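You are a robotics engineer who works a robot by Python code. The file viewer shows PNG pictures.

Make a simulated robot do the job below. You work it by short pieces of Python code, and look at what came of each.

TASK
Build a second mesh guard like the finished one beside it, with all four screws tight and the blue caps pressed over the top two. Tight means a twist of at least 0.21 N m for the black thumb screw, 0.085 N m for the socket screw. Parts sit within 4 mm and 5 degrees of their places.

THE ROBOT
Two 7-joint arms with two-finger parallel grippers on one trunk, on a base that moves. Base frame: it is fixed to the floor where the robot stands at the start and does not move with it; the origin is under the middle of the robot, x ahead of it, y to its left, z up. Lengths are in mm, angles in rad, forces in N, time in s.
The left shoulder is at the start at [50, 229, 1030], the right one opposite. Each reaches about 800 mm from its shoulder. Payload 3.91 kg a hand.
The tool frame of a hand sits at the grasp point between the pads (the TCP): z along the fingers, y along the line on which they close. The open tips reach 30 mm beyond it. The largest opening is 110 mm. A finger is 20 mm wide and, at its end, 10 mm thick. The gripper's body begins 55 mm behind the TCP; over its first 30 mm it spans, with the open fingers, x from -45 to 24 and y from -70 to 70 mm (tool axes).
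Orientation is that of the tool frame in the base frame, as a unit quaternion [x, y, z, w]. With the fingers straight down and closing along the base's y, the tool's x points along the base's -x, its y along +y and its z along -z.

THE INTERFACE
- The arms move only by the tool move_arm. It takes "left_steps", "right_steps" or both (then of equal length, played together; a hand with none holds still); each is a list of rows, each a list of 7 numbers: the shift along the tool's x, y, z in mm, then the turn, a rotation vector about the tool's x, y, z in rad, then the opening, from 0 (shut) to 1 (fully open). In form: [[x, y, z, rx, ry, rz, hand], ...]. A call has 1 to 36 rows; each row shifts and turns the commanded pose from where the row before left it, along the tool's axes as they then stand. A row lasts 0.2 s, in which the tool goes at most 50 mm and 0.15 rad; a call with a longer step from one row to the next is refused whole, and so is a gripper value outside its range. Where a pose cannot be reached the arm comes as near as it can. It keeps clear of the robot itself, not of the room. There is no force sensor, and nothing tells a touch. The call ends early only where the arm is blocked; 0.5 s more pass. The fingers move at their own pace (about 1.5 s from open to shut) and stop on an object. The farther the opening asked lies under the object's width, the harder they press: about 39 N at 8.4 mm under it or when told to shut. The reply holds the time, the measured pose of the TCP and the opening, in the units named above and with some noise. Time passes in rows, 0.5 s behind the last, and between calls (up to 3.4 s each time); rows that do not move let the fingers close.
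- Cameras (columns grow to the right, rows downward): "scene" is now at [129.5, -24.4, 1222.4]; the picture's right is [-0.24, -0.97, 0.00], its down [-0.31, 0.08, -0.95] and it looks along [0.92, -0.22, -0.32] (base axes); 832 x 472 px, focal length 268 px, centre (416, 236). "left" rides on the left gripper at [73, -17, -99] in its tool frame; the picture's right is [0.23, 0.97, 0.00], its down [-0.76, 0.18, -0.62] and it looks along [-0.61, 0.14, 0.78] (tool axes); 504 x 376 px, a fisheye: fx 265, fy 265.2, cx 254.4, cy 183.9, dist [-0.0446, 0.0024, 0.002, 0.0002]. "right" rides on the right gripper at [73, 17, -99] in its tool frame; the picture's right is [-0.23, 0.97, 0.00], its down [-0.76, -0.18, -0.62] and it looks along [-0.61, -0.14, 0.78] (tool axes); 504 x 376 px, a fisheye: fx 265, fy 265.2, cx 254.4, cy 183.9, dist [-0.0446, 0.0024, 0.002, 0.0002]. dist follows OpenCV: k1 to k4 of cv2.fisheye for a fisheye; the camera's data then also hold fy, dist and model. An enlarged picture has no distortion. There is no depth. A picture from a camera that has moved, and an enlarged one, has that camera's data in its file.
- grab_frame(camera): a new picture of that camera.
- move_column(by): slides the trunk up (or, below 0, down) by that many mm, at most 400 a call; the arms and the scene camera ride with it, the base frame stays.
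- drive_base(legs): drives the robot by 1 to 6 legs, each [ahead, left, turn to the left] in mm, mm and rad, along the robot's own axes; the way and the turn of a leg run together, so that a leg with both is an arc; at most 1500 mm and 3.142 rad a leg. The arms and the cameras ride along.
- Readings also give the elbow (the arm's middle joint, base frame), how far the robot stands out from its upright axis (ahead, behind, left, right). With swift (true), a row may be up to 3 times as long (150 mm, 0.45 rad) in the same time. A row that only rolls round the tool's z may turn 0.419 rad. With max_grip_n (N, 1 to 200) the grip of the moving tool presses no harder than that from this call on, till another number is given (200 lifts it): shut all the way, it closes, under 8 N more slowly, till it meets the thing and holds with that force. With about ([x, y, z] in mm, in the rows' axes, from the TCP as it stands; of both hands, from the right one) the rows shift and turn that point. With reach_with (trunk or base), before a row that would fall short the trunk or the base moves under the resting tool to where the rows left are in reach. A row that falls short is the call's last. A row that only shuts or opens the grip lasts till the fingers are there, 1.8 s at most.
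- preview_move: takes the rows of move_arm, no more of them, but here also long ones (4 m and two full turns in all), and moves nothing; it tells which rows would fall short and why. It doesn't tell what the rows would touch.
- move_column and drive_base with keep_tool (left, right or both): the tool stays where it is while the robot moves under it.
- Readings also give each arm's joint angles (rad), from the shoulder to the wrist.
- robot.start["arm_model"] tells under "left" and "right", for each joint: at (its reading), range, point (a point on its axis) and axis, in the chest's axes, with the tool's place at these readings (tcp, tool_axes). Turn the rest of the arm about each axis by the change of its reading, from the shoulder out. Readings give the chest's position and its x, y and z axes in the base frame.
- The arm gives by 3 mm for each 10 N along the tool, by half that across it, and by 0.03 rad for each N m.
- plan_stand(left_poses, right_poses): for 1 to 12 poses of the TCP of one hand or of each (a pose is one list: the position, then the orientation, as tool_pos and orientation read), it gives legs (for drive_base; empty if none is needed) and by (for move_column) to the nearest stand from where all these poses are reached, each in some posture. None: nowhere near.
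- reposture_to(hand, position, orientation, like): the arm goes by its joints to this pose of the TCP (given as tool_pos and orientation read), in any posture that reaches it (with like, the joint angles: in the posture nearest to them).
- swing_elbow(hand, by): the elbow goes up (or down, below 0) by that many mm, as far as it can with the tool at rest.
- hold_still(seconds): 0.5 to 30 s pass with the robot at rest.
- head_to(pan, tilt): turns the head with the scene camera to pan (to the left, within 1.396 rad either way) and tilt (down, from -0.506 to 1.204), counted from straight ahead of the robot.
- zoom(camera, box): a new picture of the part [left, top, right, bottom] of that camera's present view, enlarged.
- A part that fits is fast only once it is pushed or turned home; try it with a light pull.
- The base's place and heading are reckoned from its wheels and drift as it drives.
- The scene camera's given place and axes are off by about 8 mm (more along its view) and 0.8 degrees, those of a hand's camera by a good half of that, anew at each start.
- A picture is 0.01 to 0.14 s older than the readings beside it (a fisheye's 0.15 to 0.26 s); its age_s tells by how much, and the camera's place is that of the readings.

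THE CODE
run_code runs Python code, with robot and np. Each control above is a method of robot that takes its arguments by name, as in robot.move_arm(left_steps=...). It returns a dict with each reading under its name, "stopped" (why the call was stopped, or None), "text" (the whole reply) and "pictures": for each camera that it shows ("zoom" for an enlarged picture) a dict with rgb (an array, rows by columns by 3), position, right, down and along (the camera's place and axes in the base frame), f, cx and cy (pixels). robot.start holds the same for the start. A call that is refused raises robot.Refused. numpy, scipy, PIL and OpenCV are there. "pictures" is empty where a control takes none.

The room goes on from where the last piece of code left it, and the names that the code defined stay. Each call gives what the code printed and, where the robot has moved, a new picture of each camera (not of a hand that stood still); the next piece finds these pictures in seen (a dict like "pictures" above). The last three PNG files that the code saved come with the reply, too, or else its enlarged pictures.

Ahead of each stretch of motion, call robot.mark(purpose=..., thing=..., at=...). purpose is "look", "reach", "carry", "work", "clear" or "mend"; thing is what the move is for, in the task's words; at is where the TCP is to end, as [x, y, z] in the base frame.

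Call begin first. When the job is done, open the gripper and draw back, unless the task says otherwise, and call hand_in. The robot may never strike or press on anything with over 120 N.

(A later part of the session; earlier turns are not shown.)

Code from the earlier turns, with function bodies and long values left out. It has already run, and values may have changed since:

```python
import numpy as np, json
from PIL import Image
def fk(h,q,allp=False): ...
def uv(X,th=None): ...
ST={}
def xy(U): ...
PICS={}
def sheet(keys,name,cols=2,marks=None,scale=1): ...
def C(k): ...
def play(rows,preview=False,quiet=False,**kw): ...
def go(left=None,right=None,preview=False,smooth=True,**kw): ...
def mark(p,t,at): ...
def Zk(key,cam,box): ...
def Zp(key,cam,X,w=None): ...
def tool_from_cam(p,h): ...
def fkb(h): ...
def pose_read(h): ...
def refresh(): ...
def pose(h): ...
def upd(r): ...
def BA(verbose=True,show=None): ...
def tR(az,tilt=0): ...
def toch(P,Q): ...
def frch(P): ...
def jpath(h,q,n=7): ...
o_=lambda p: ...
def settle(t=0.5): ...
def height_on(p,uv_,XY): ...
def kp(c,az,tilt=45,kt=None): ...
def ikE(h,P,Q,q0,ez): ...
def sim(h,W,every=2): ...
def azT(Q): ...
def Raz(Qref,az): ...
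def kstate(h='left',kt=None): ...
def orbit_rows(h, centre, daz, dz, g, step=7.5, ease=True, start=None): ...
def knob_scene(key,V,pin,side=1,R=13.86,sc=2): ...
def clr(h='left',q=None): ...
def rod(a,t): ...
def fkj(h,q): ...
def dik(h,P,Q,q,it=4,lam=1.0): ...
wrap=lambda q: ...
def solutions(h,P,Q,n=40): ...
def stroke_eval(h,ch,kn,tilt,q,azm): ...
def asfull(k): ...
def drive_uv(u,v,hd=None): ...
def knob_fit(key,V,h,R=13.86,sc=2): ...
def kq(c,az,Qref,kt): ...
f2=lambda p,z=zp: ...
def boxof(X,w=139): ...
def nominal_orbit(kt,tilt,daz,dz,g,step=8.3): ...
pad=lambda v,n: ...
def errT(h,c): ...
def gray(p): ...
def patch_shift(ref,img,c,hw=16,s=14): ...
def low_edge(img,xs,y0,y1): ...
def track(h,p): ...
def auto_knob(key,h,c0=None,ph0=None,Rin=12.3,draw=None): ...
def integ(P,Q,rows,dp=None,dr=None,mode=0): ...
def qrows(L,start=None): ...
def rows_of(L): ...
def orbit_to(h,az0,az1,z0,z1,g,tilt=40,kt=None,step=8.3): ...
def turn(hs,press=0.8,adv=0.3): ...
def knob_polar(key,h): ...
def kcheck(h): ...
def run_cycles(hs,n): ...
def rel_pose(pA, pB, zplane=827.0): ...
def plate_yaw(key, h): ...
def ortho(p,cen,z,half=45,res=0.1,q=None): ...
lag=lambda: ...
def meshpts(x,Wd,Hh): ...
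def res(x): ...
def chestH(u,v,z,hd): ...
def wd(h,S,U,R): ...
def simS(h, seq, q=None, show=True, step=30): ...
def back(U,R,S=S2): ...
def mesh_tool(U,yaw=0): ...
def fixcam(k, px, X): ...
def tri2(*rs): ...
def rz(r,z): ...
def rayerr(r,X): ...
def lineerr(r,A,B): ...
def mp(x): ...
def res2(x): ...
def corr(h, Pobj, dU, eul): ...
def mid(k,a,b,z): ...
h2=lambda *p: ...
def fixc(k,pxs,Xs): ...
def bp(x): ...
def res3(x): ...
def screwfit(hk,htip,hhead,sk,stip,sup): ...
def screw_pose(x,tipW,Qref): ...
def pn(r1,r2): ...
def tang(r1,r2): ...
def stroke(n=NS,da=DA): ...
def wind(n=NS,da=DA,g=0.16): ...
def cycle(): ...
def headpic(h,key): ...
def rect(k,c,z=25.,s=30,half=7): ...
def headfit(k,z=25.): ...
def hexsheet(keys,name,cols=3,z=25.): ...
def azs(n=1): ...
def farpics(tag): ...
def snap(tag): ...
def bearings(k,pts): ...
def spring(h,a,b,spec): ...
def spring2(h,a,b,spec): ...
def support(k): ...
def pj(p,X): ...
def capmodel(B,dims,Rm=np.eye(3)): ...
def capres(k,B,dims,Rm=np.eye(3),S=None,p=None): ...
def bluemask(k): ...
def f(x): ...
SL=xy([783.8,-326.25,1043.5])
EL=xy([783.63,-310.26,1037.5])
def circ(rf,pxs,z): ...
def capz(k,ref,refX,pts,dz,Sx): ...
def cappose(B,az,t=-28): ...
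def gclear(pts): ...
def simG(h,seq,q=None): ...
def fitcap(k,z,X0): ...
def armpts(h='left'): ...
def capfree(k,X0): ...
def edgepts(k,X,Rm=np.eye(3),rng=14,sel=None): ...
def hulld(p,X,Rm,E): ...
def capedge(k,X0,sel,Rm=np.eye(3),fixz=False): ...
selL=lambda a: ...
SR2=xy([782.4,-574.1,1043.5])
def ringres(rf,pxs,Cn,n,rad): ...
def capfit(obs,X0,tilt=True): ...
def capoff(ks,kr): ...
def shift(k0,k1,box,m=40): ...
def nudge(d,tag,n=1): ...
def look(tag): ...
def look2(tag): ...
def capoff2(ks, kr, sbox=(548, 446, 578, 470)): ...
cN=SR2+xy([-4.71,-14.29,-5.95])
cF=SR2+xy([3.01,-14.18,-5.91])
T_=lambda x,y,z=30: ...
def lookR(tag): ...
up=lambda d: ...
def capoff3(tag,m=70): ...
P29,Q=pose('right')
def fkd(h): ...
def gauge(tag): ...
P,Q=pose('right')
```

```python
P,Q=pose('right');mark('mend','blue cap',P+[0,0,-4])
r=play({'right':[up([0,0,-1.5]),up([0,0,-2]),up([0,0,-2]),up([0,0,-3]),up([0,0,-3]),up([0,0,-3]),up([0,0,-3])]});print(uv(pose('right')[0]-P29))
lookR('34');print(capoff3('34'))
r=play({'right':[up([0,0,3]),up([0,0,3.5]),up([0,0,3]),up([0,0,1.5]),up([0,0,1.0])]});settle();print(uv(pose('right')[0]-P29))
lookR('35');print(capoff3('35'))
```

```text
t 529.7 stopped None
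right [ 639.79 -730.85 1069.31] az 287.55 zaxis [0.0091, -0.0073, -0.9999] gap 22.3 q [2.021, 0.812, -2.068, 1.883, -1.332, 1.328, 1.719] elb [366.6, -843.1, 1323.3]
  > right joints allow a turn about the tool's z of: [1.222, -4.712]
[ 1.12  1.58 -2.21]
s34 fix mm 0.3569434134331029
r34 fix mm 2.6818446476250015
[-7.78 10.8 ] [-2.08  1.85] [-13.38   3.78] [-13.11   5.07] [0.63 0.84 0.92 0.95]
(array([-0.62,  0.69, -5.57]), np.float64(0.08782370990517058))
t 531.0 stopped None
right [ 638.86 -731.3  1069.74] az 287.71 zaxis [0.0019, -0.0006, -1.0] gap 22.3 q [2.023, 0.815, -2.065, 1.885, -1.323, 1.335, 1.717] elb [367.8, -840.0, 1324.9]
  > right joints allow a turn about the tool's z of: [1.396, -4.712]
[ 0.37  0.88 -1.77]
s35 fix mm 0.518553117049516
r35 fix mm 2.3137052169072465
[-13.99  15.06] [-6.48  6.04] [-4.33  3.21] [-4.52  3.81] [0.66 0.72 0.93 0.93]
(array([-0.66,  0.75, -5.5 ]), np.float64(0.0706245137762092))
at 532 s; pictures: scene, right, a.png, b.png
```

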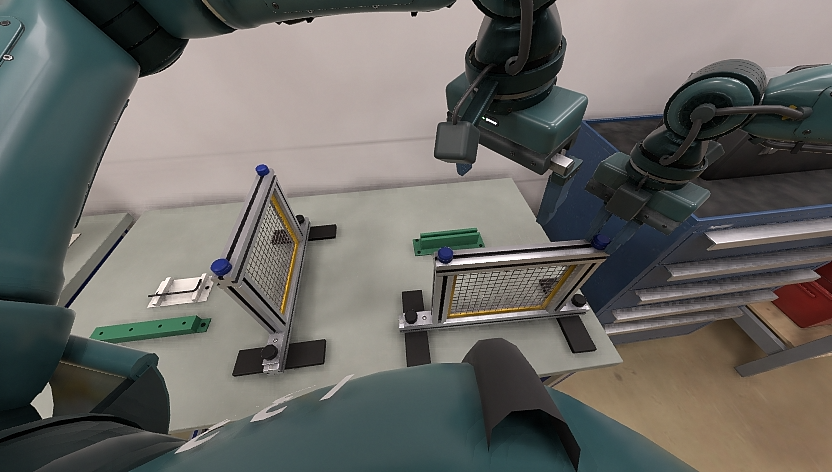

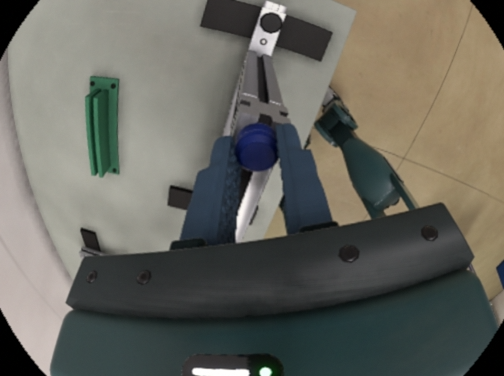

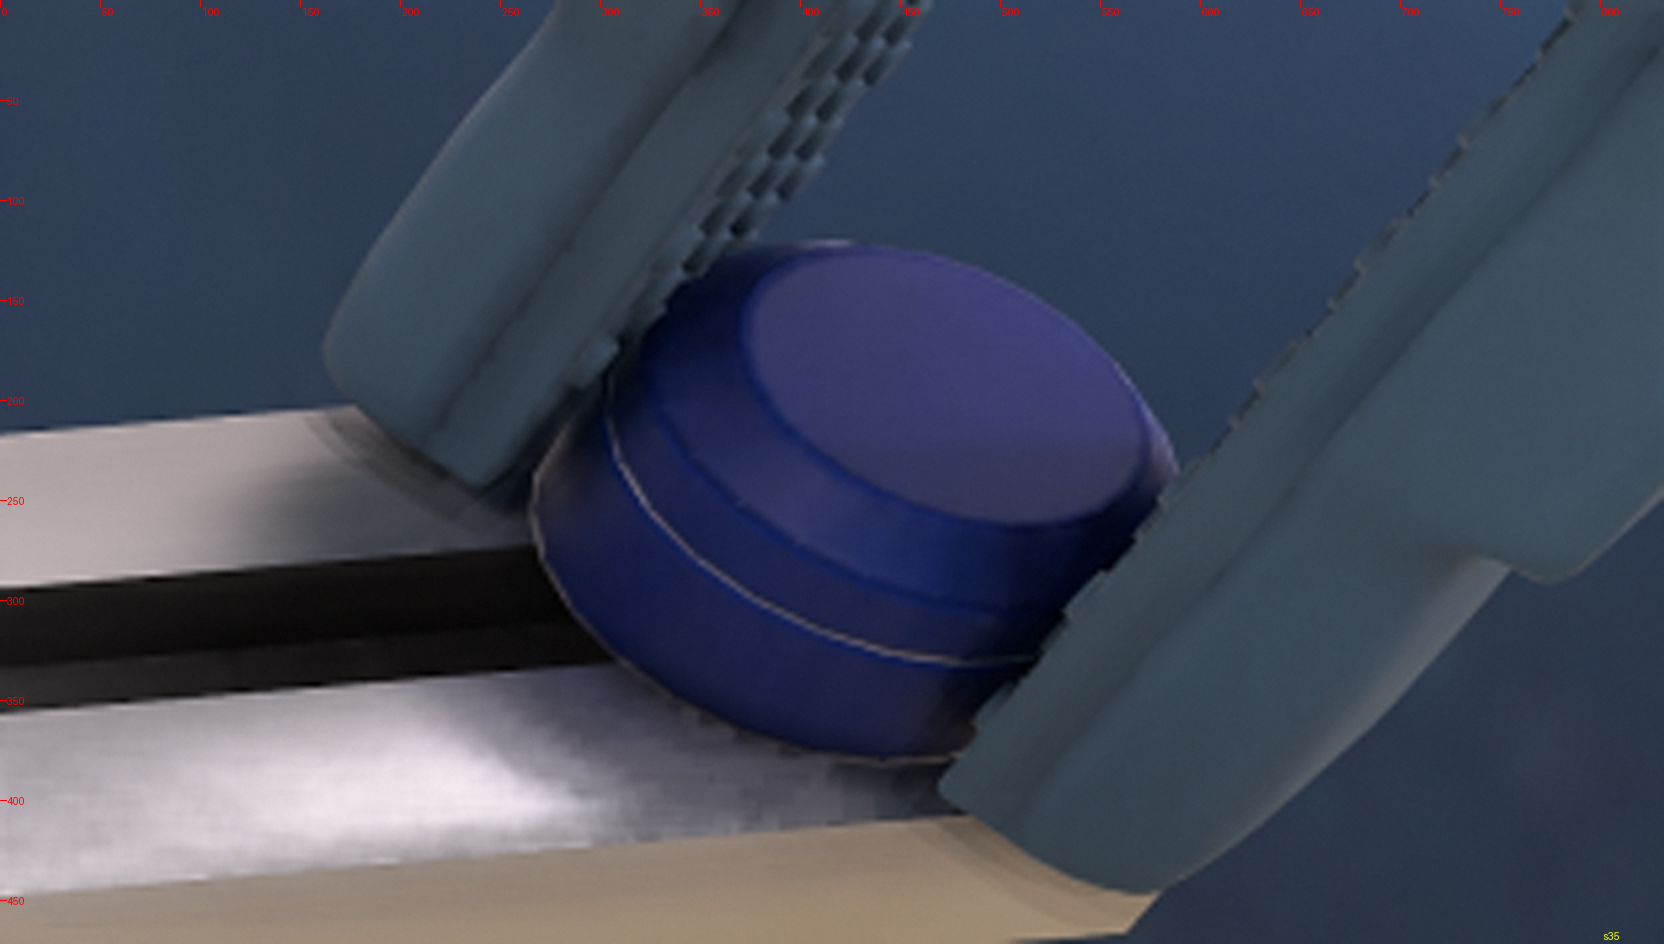

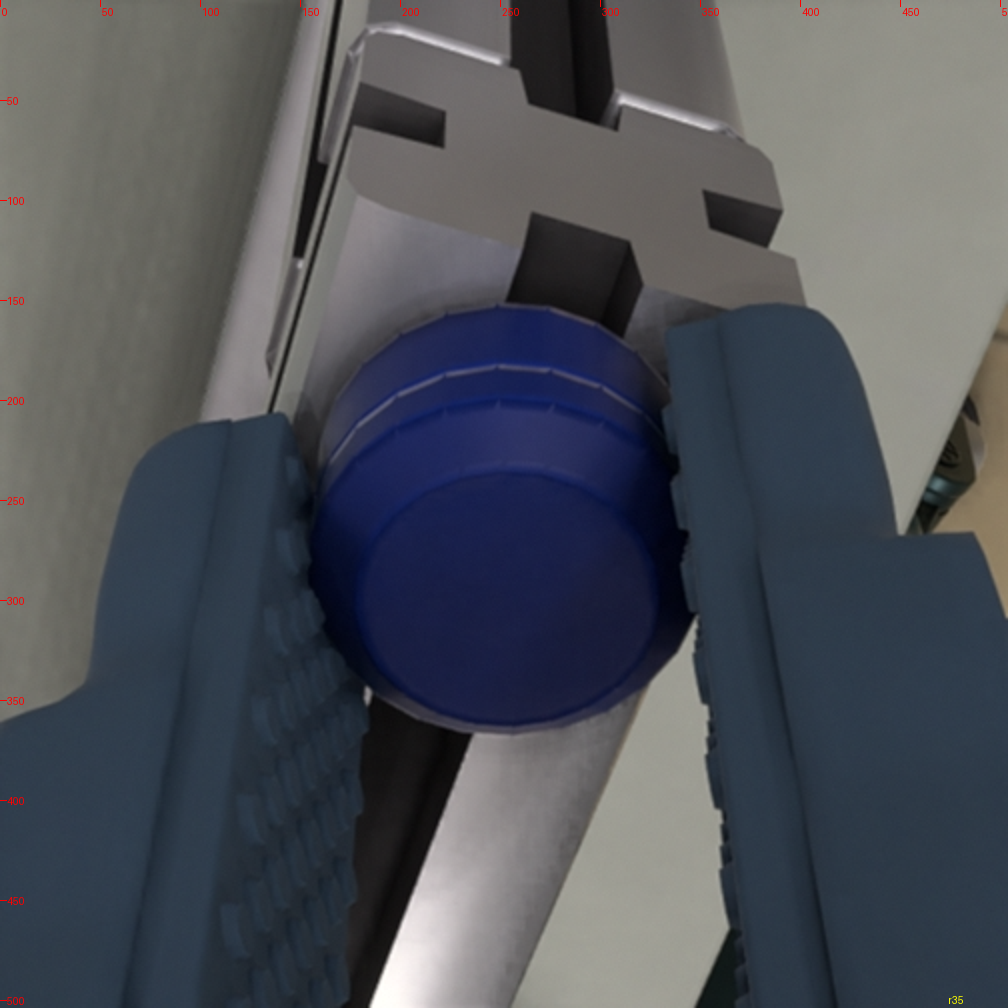

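```python
P,Q=pose('right');mark('work','blue cap',P+[0,0,0.3])
r=play({'right':[up([0,0,0.6]),up([0,0,0.6]),up([0,0,0.5])]});settle(1.0);print(uv(pose('right')[0]-P29))
lookR('36');print(capoff3('36'));gauge('36')
```

```text
t 532.2 stopped None
right [ 638.83 -731.37 1069.75] az 287.71 zaxis [0.0007, 0.0007, -1.0] gap 22.3 q [2.023, 0.815, -2.065, 1.883, -1.321, 1.335, 1.716] elb [367.8, -840.0, 1324.9]
  > right joints allow a turn about the tool's z of: [1.396, -4.712]
[ 0.35  0.9  -1.84]
s36 fix mm 0.4450263601698262
r36 fix mm 2.2944147440665152
[-14.24  15.14] [-7.9   6.84] [-4.32  3.16] [-4.69  3.89] [0.67 0.71 0.94 0.93]
(array([-0.66,  0.68, -5.39]), np.float64(0.06935921037332185))
gauge link6-grip [-0.77  0.19] ring-grip [-1.73  0.8 ] grip [-3.5  5. ] [0.96 0.91 0.95]
at 533 s; pictures: scene, a.png, b.png
```

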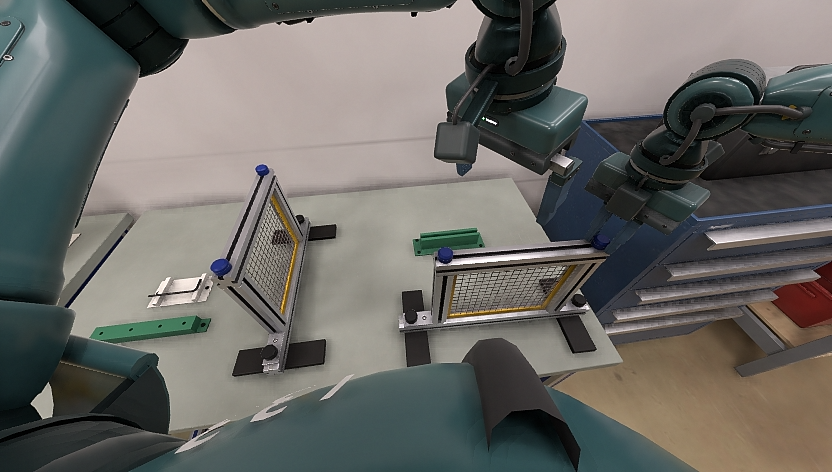

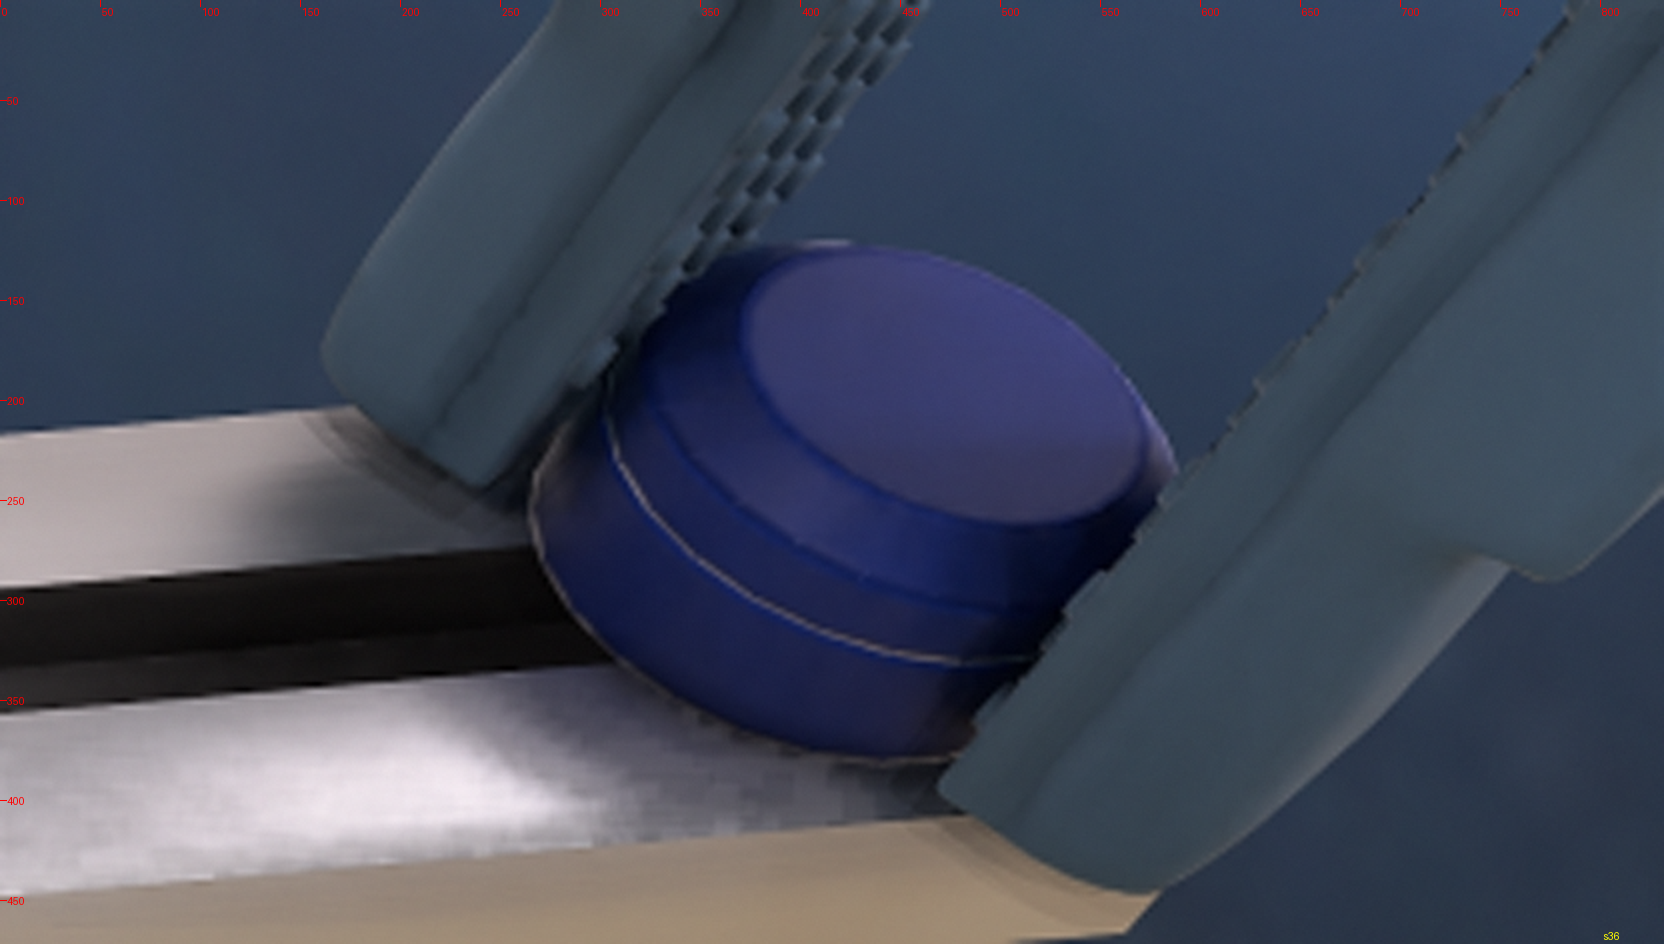

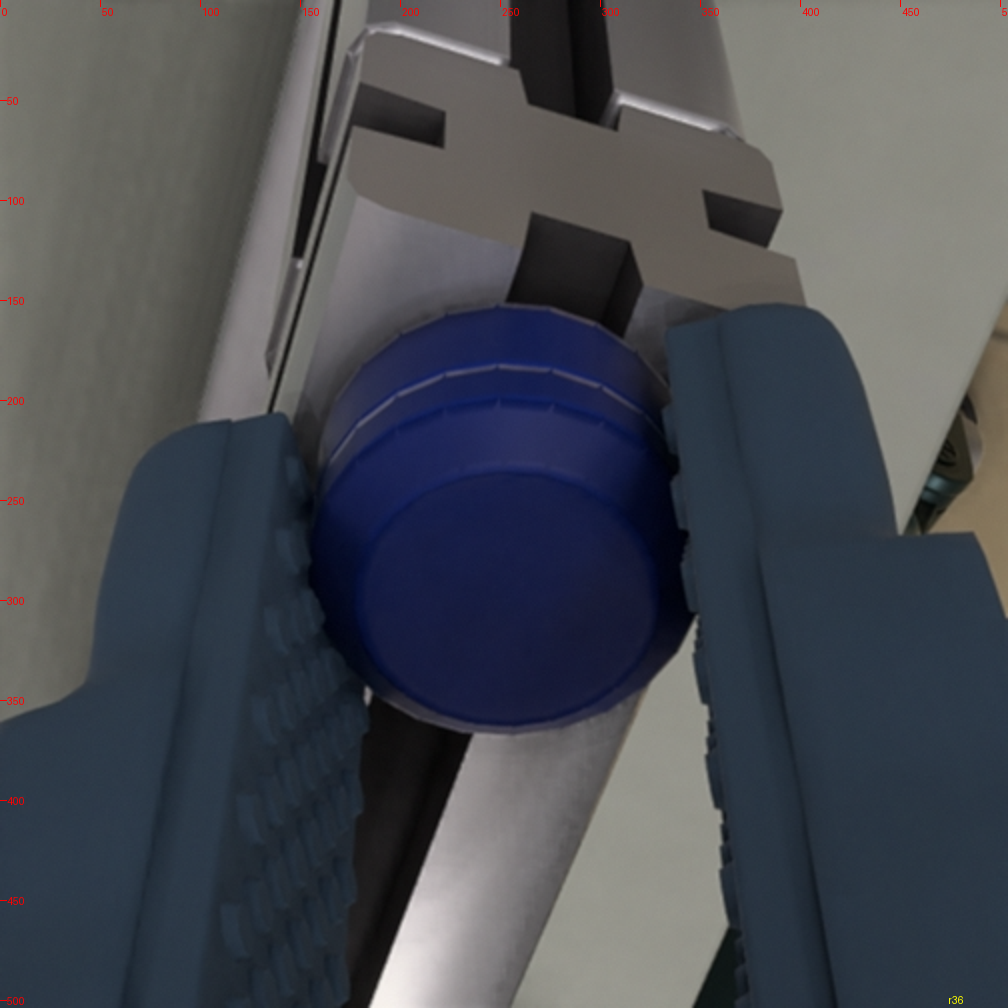

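```python
P,Q=pose('right');mark('clear','blue cap',P)
r=play({'right':[up([0,0,-1.8]),up([0,0,0]),[0,0,0,0,0,0,0.36]]});settle(1.0);print(ST['right_finger_gap'])
lookR('37');print(capoff3('37'))
```

```text
t 534.1 stopped None
right [ 639.03 -731.34 1069.87] az 287.72 zaxis [0.0008, 0.001, -1.0] gap 39.0 q [2.021, 0.815, -2.063, 1.883, -1.321, 1.335, 1.714] elb [367.8, -840.0, 1324.9]
  > right joints allow a turn about the tool's z of: [1.396, -4.712]
39.0
s37 fix mm 1.4230667838900473
r37 fix mm 2.321189199890133
[ 23.16 -37.05] [4.89 5.14] [-6.63 -0.47] [-4.64  4.01] [0.55 0.66 0.78 0.93]
(array([ 0.74, -1.59, -0.81]), np.float64(0.29824657834056434))
at 535 s; pictures: scene, right, a.png, b.png
```

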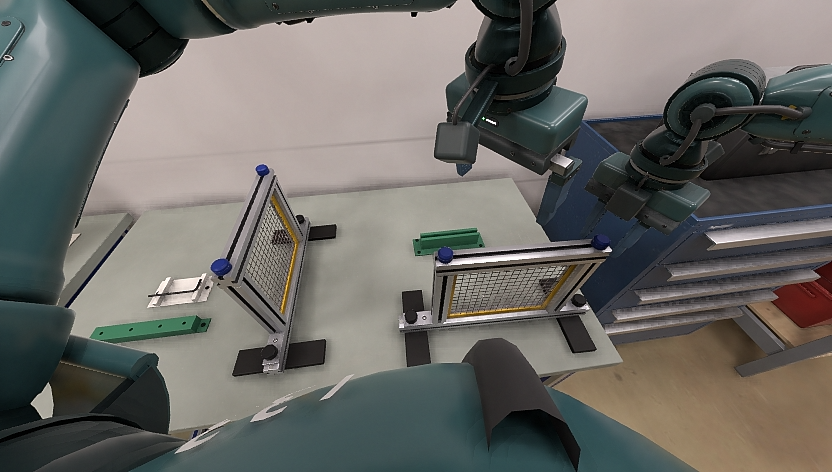

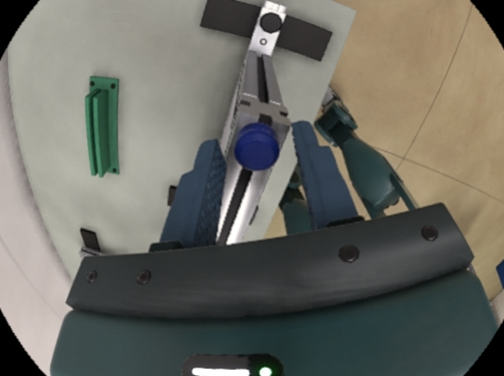

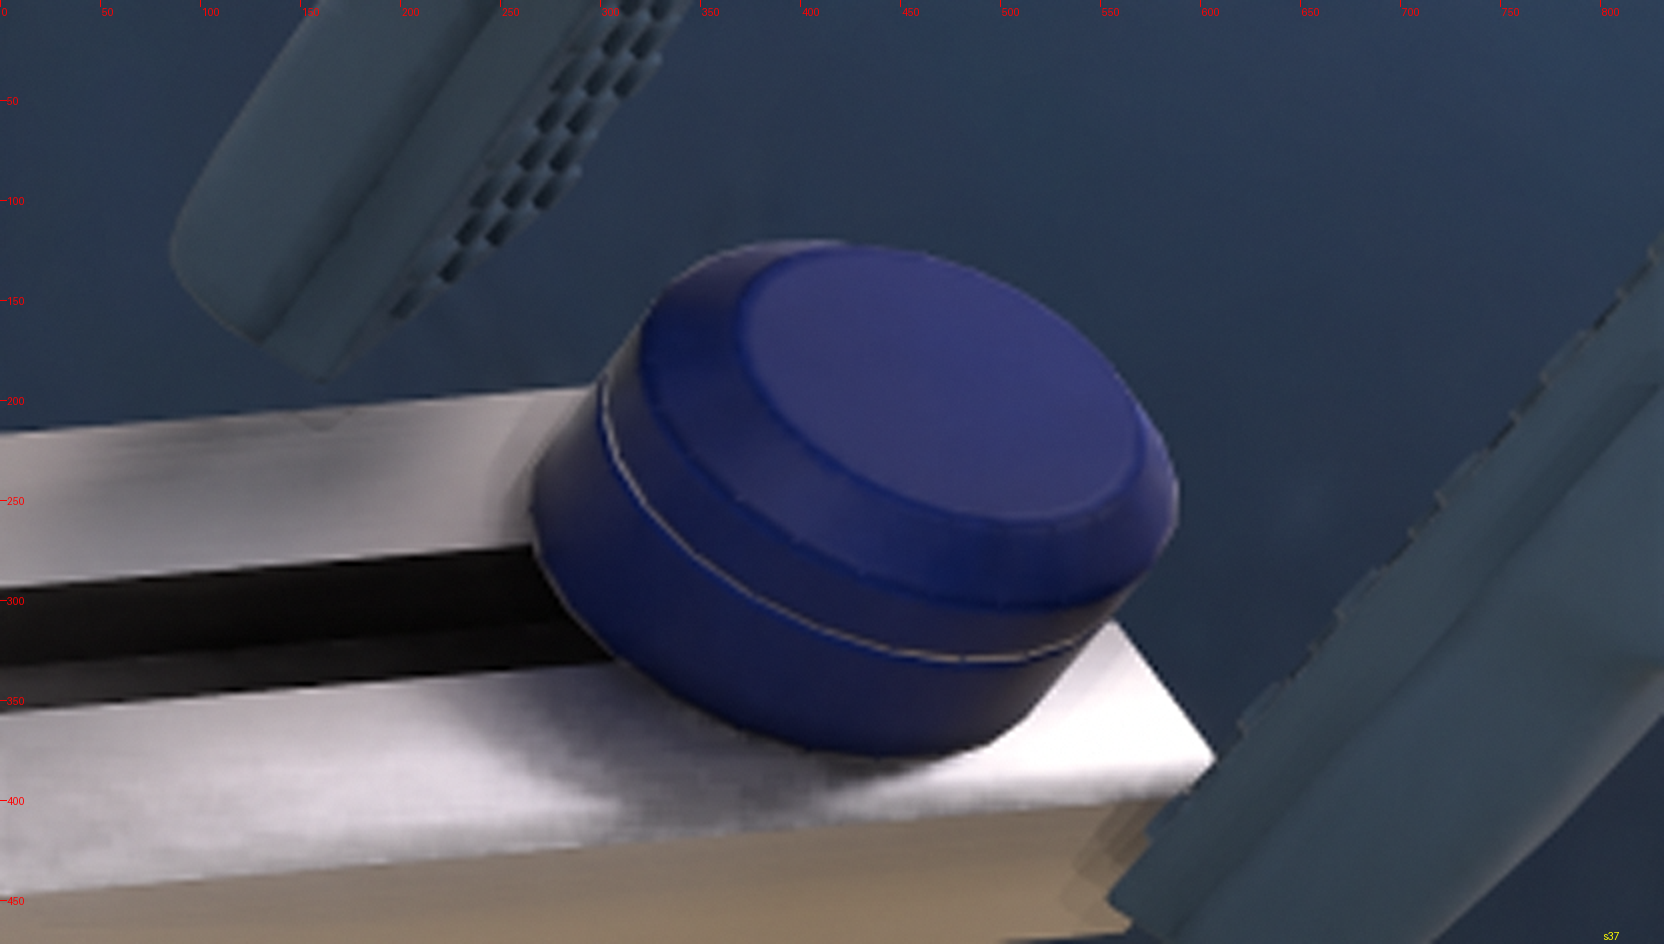

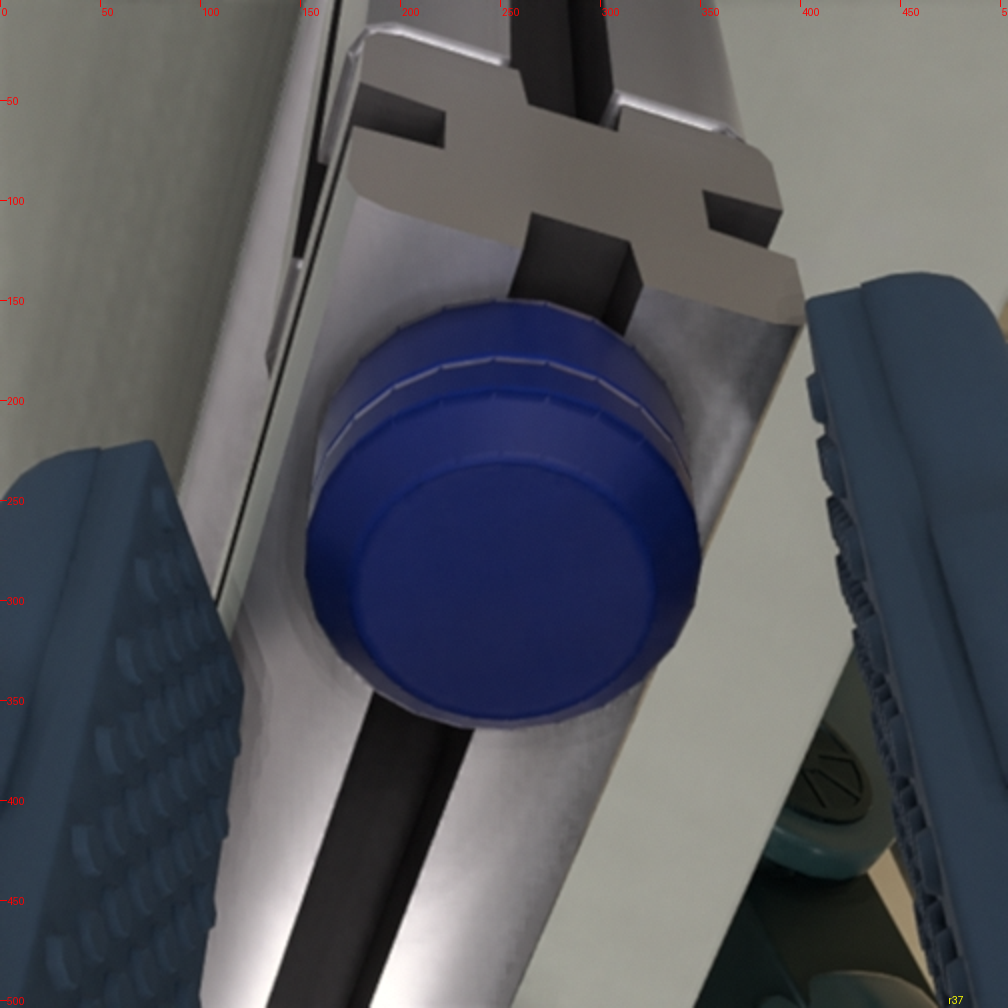

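```python
P,Q=pose('right');PE=xy([797,-745,1170]);mark('clear','blue cap',PE)
r=go(right=[dict(p=P+[0,0,35],v=18,g=0.36),dict(p=P+xy([4,-40,80]),R=tR(-64,-7),g=1.0),dict(p=PE,R=tR(-80,-32),g=1.0)]);settle(1.0)
Zp('s38','scene',SR2+[0,0,0],w=48);Zp('r38','right',SR2+xy([0,-2,0]),w=50);Zp('s39','scene',SL+[0,0,0],w=48)
sheet(['s38','s39'],'a.png',cols=1,scale=2);sheet(['r38'],'b.png',cols=1,scale=2)
```

```text
t 537.4 stopped None
right [ 615.11 -900.4  1169.79] az 267.47 zaxis [0.0249, 0.5246, -0.851] gap 109.9 q [1.943, 0.892, -1.937, 0.983, -0.813, 1.84, 1.25] elb [350.2, -849.0, 1307.3]
  > right joints allow a turn about the tool's z of: [1.92, -4.363]
at 538 s; pictures: scene, right, a.png, b.png
```

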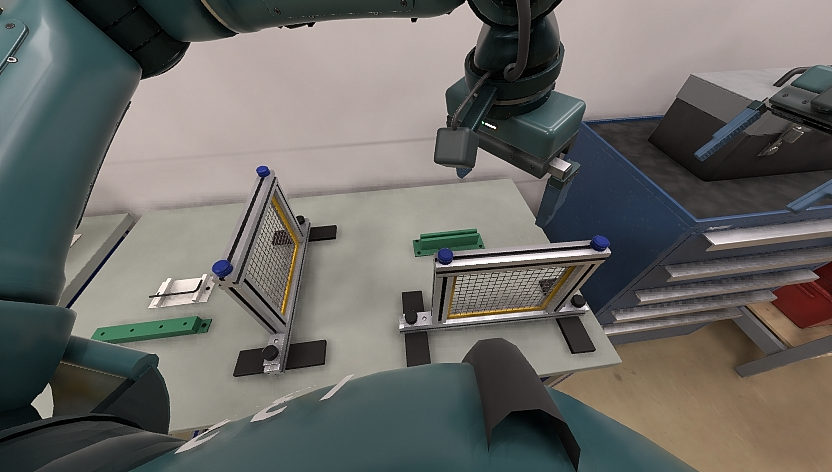

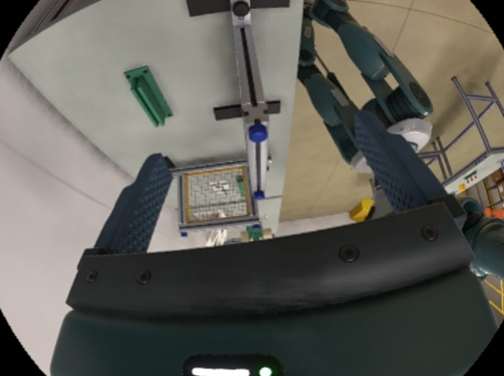

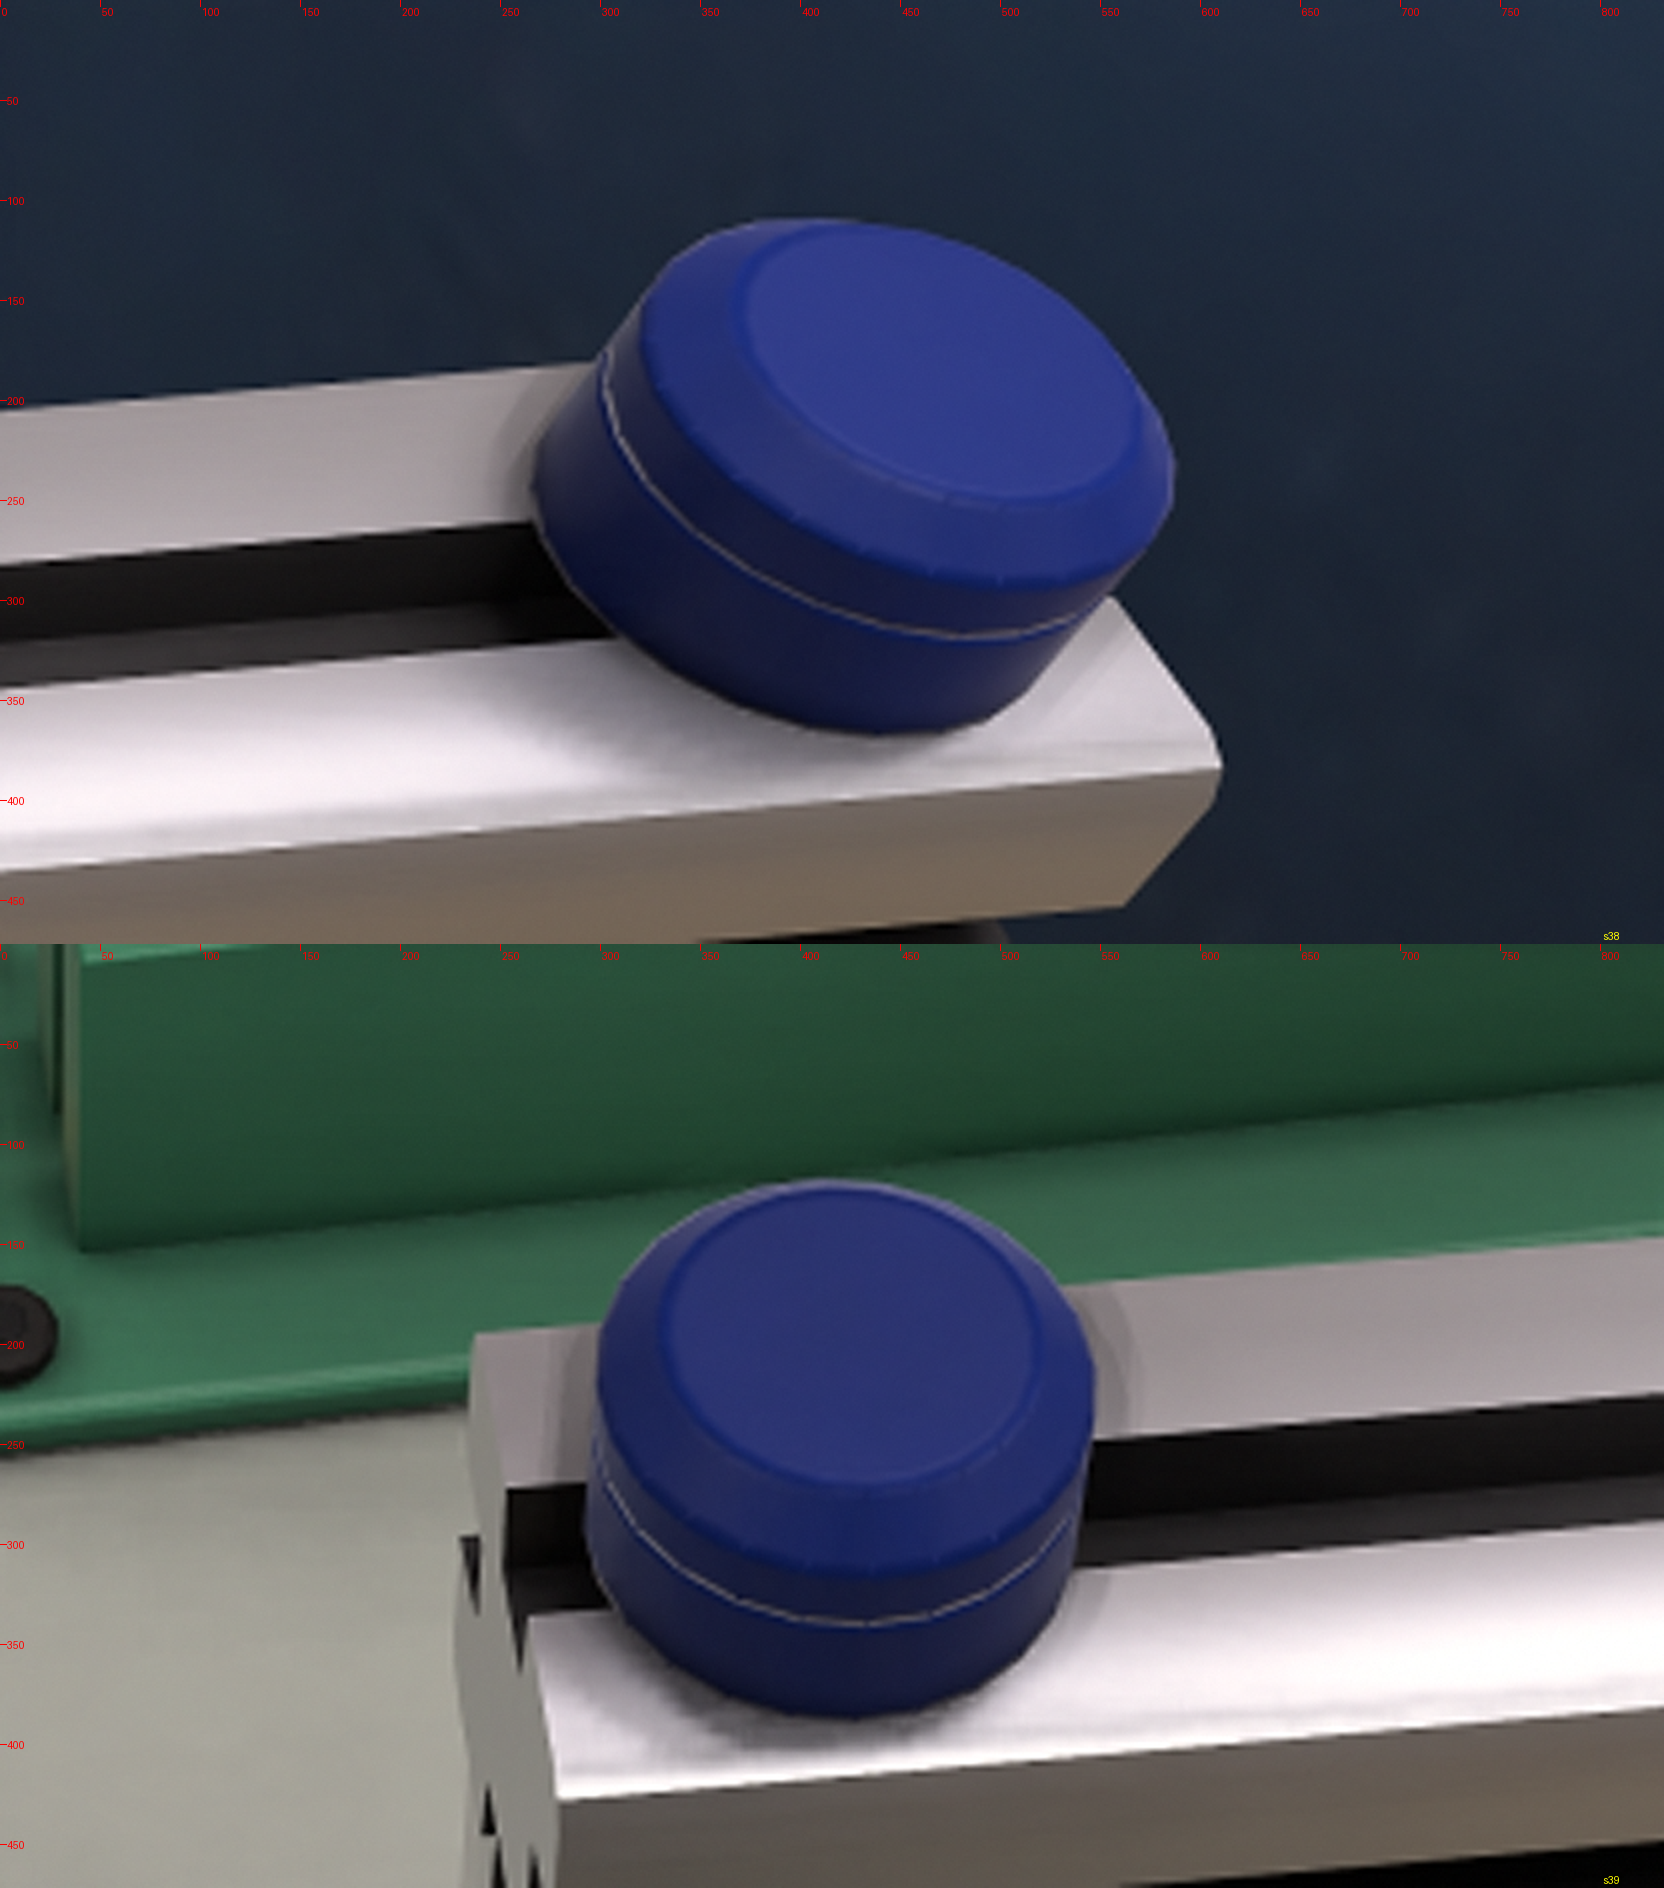

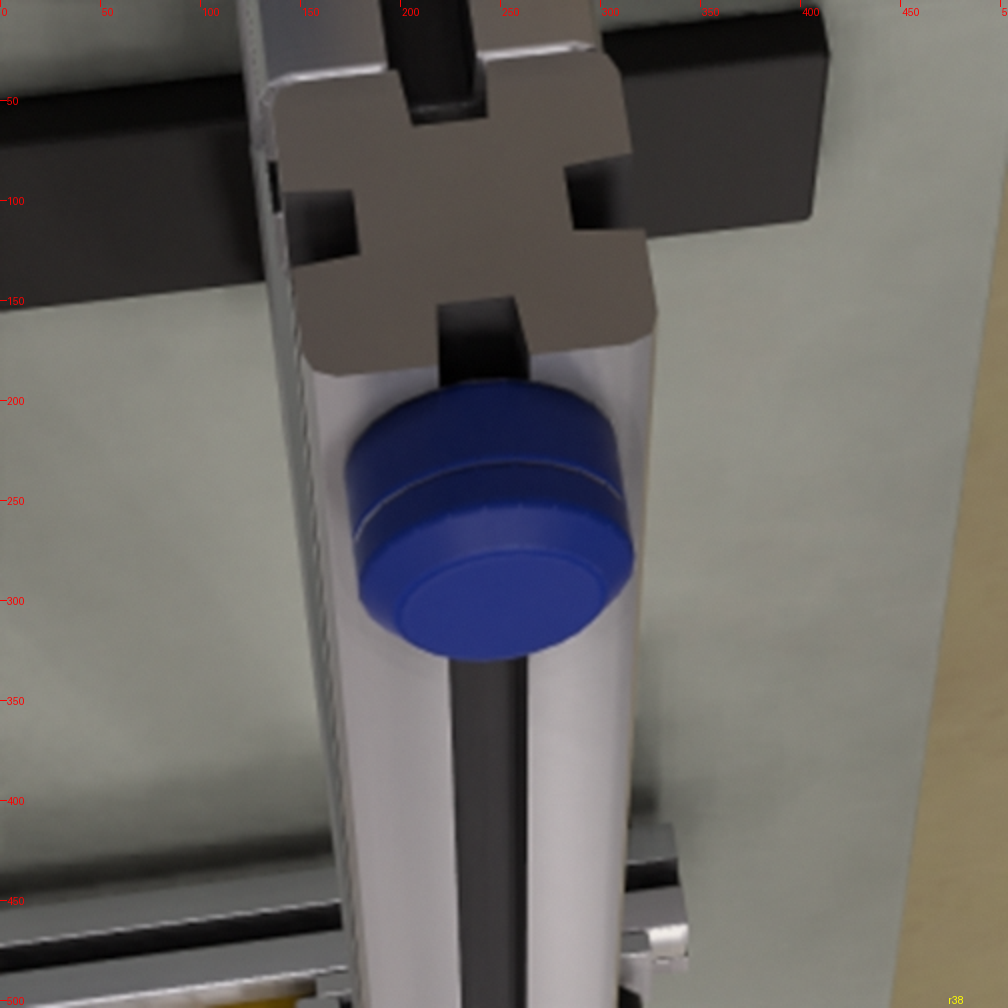

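```python
print('left under pull (earlier): ref (564,676), rim bottom (840,767), capz 0.5')
rs=fixc('s38',[h2(1112,596)],[cN]);rr=fixc('r38',[h2(439,365),h2(530,352)],[cF,cN])
sb38=[(531,492),(539,527),(568,580),(610,628),(665,671),(735,707),(815,728),(880,735),(940,732),(990,718),(1028,692)]
rb38=[(346,470),(353,445),(377,421),(412,400),(455,385),(497,379),(540,381),(577,392),(603,410),(616,432)]
X,n,e=capfit([(rs,sb38,0,11.9),(rr,rb38,0,11.9)],SR2,False);print('right cap now',uv(X-SR2),e)
print(PICS['s1']['f'],PICS['l1']['f'],uv(PICS['s1']['tool']['left'][0]))
sheet(['s1'],'a.png',cols=1,scale=2);sheet(['l1'],'b.png',cols=1,scale=2)
Zp('r39','right',SL+[0,0,0],w=16);sheet(['r1','r39'],'c.png',cols=1,scale=2)
```

```text
left under pull (earlier): ref (564,676), rim bottom (840,767), capz 0.5
s38 fix mm 0.4402641587678332
r38 fix mm 2.9541783794891443
right cap now [-0.44  0.51 -5.63] 0.06717068599148834
3181.9 1438.9 [ 783.04 -326.51 1115.6 ]
at 538 s; pictures: a.png, b.png
```

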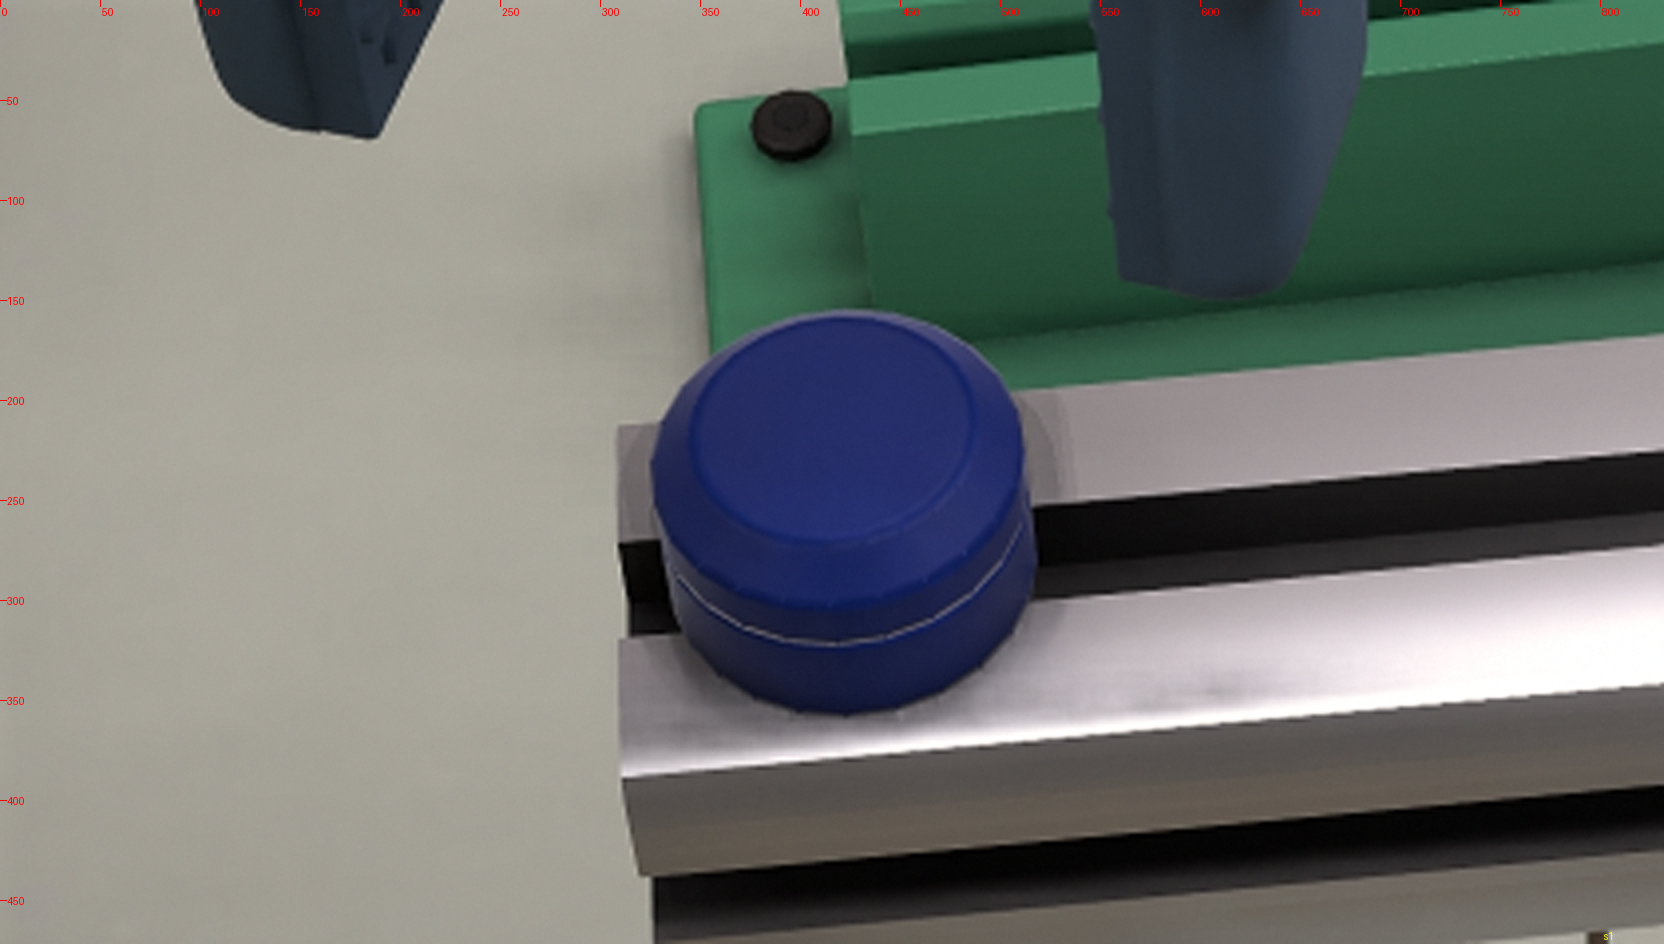

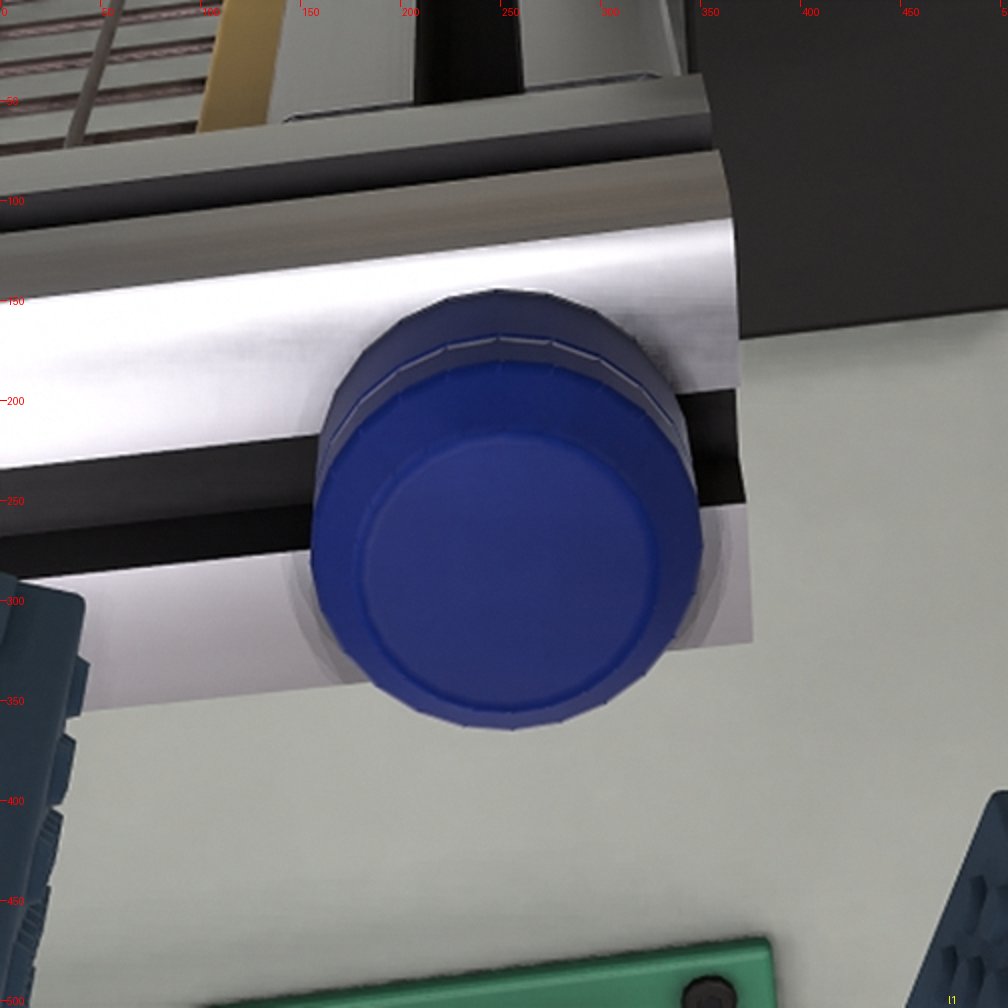

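```python
print('left after release',capz('s1',[(619,639)],[EL+xy([-4,0,0])],[(684,637),(759,700),(847,715),(929,700),(983,667)],0,SL))
def crop(k,c,w=130,s=7):
    im=Image.fromarray(PICS[k]['rgb']).crop((c[0]-w//2,c[1]-w//2,c[0]+w//2,c[1]+w//2));return im.resize((w*s,w*s),Image.BICUBIC)
a=np.array(crop('r39',(252,252))).astype(float);Image.fromarray((255*(a/255)**0.6).astype(np.uint8)).save('a.png')
sheet(['r1'],'b.png',cols=1,scale=2)
print(uv(C('r39')['position']-SL),uv(C('r1')['position']-SL),PICS['r39']['f'],PICS['r1']['f'])
```

```text
s1 fix mm 0.21657574530389434
left after release (np.float64(-0.08), array([ 0.66,  0.29, -0.05, -0.1 , -0.28]))
[  17.11 -531.88  169.72] [  15.1  -520.64  150.53] 1880.2 1880.2
at 538 s; pictures: a.png, b.png
```

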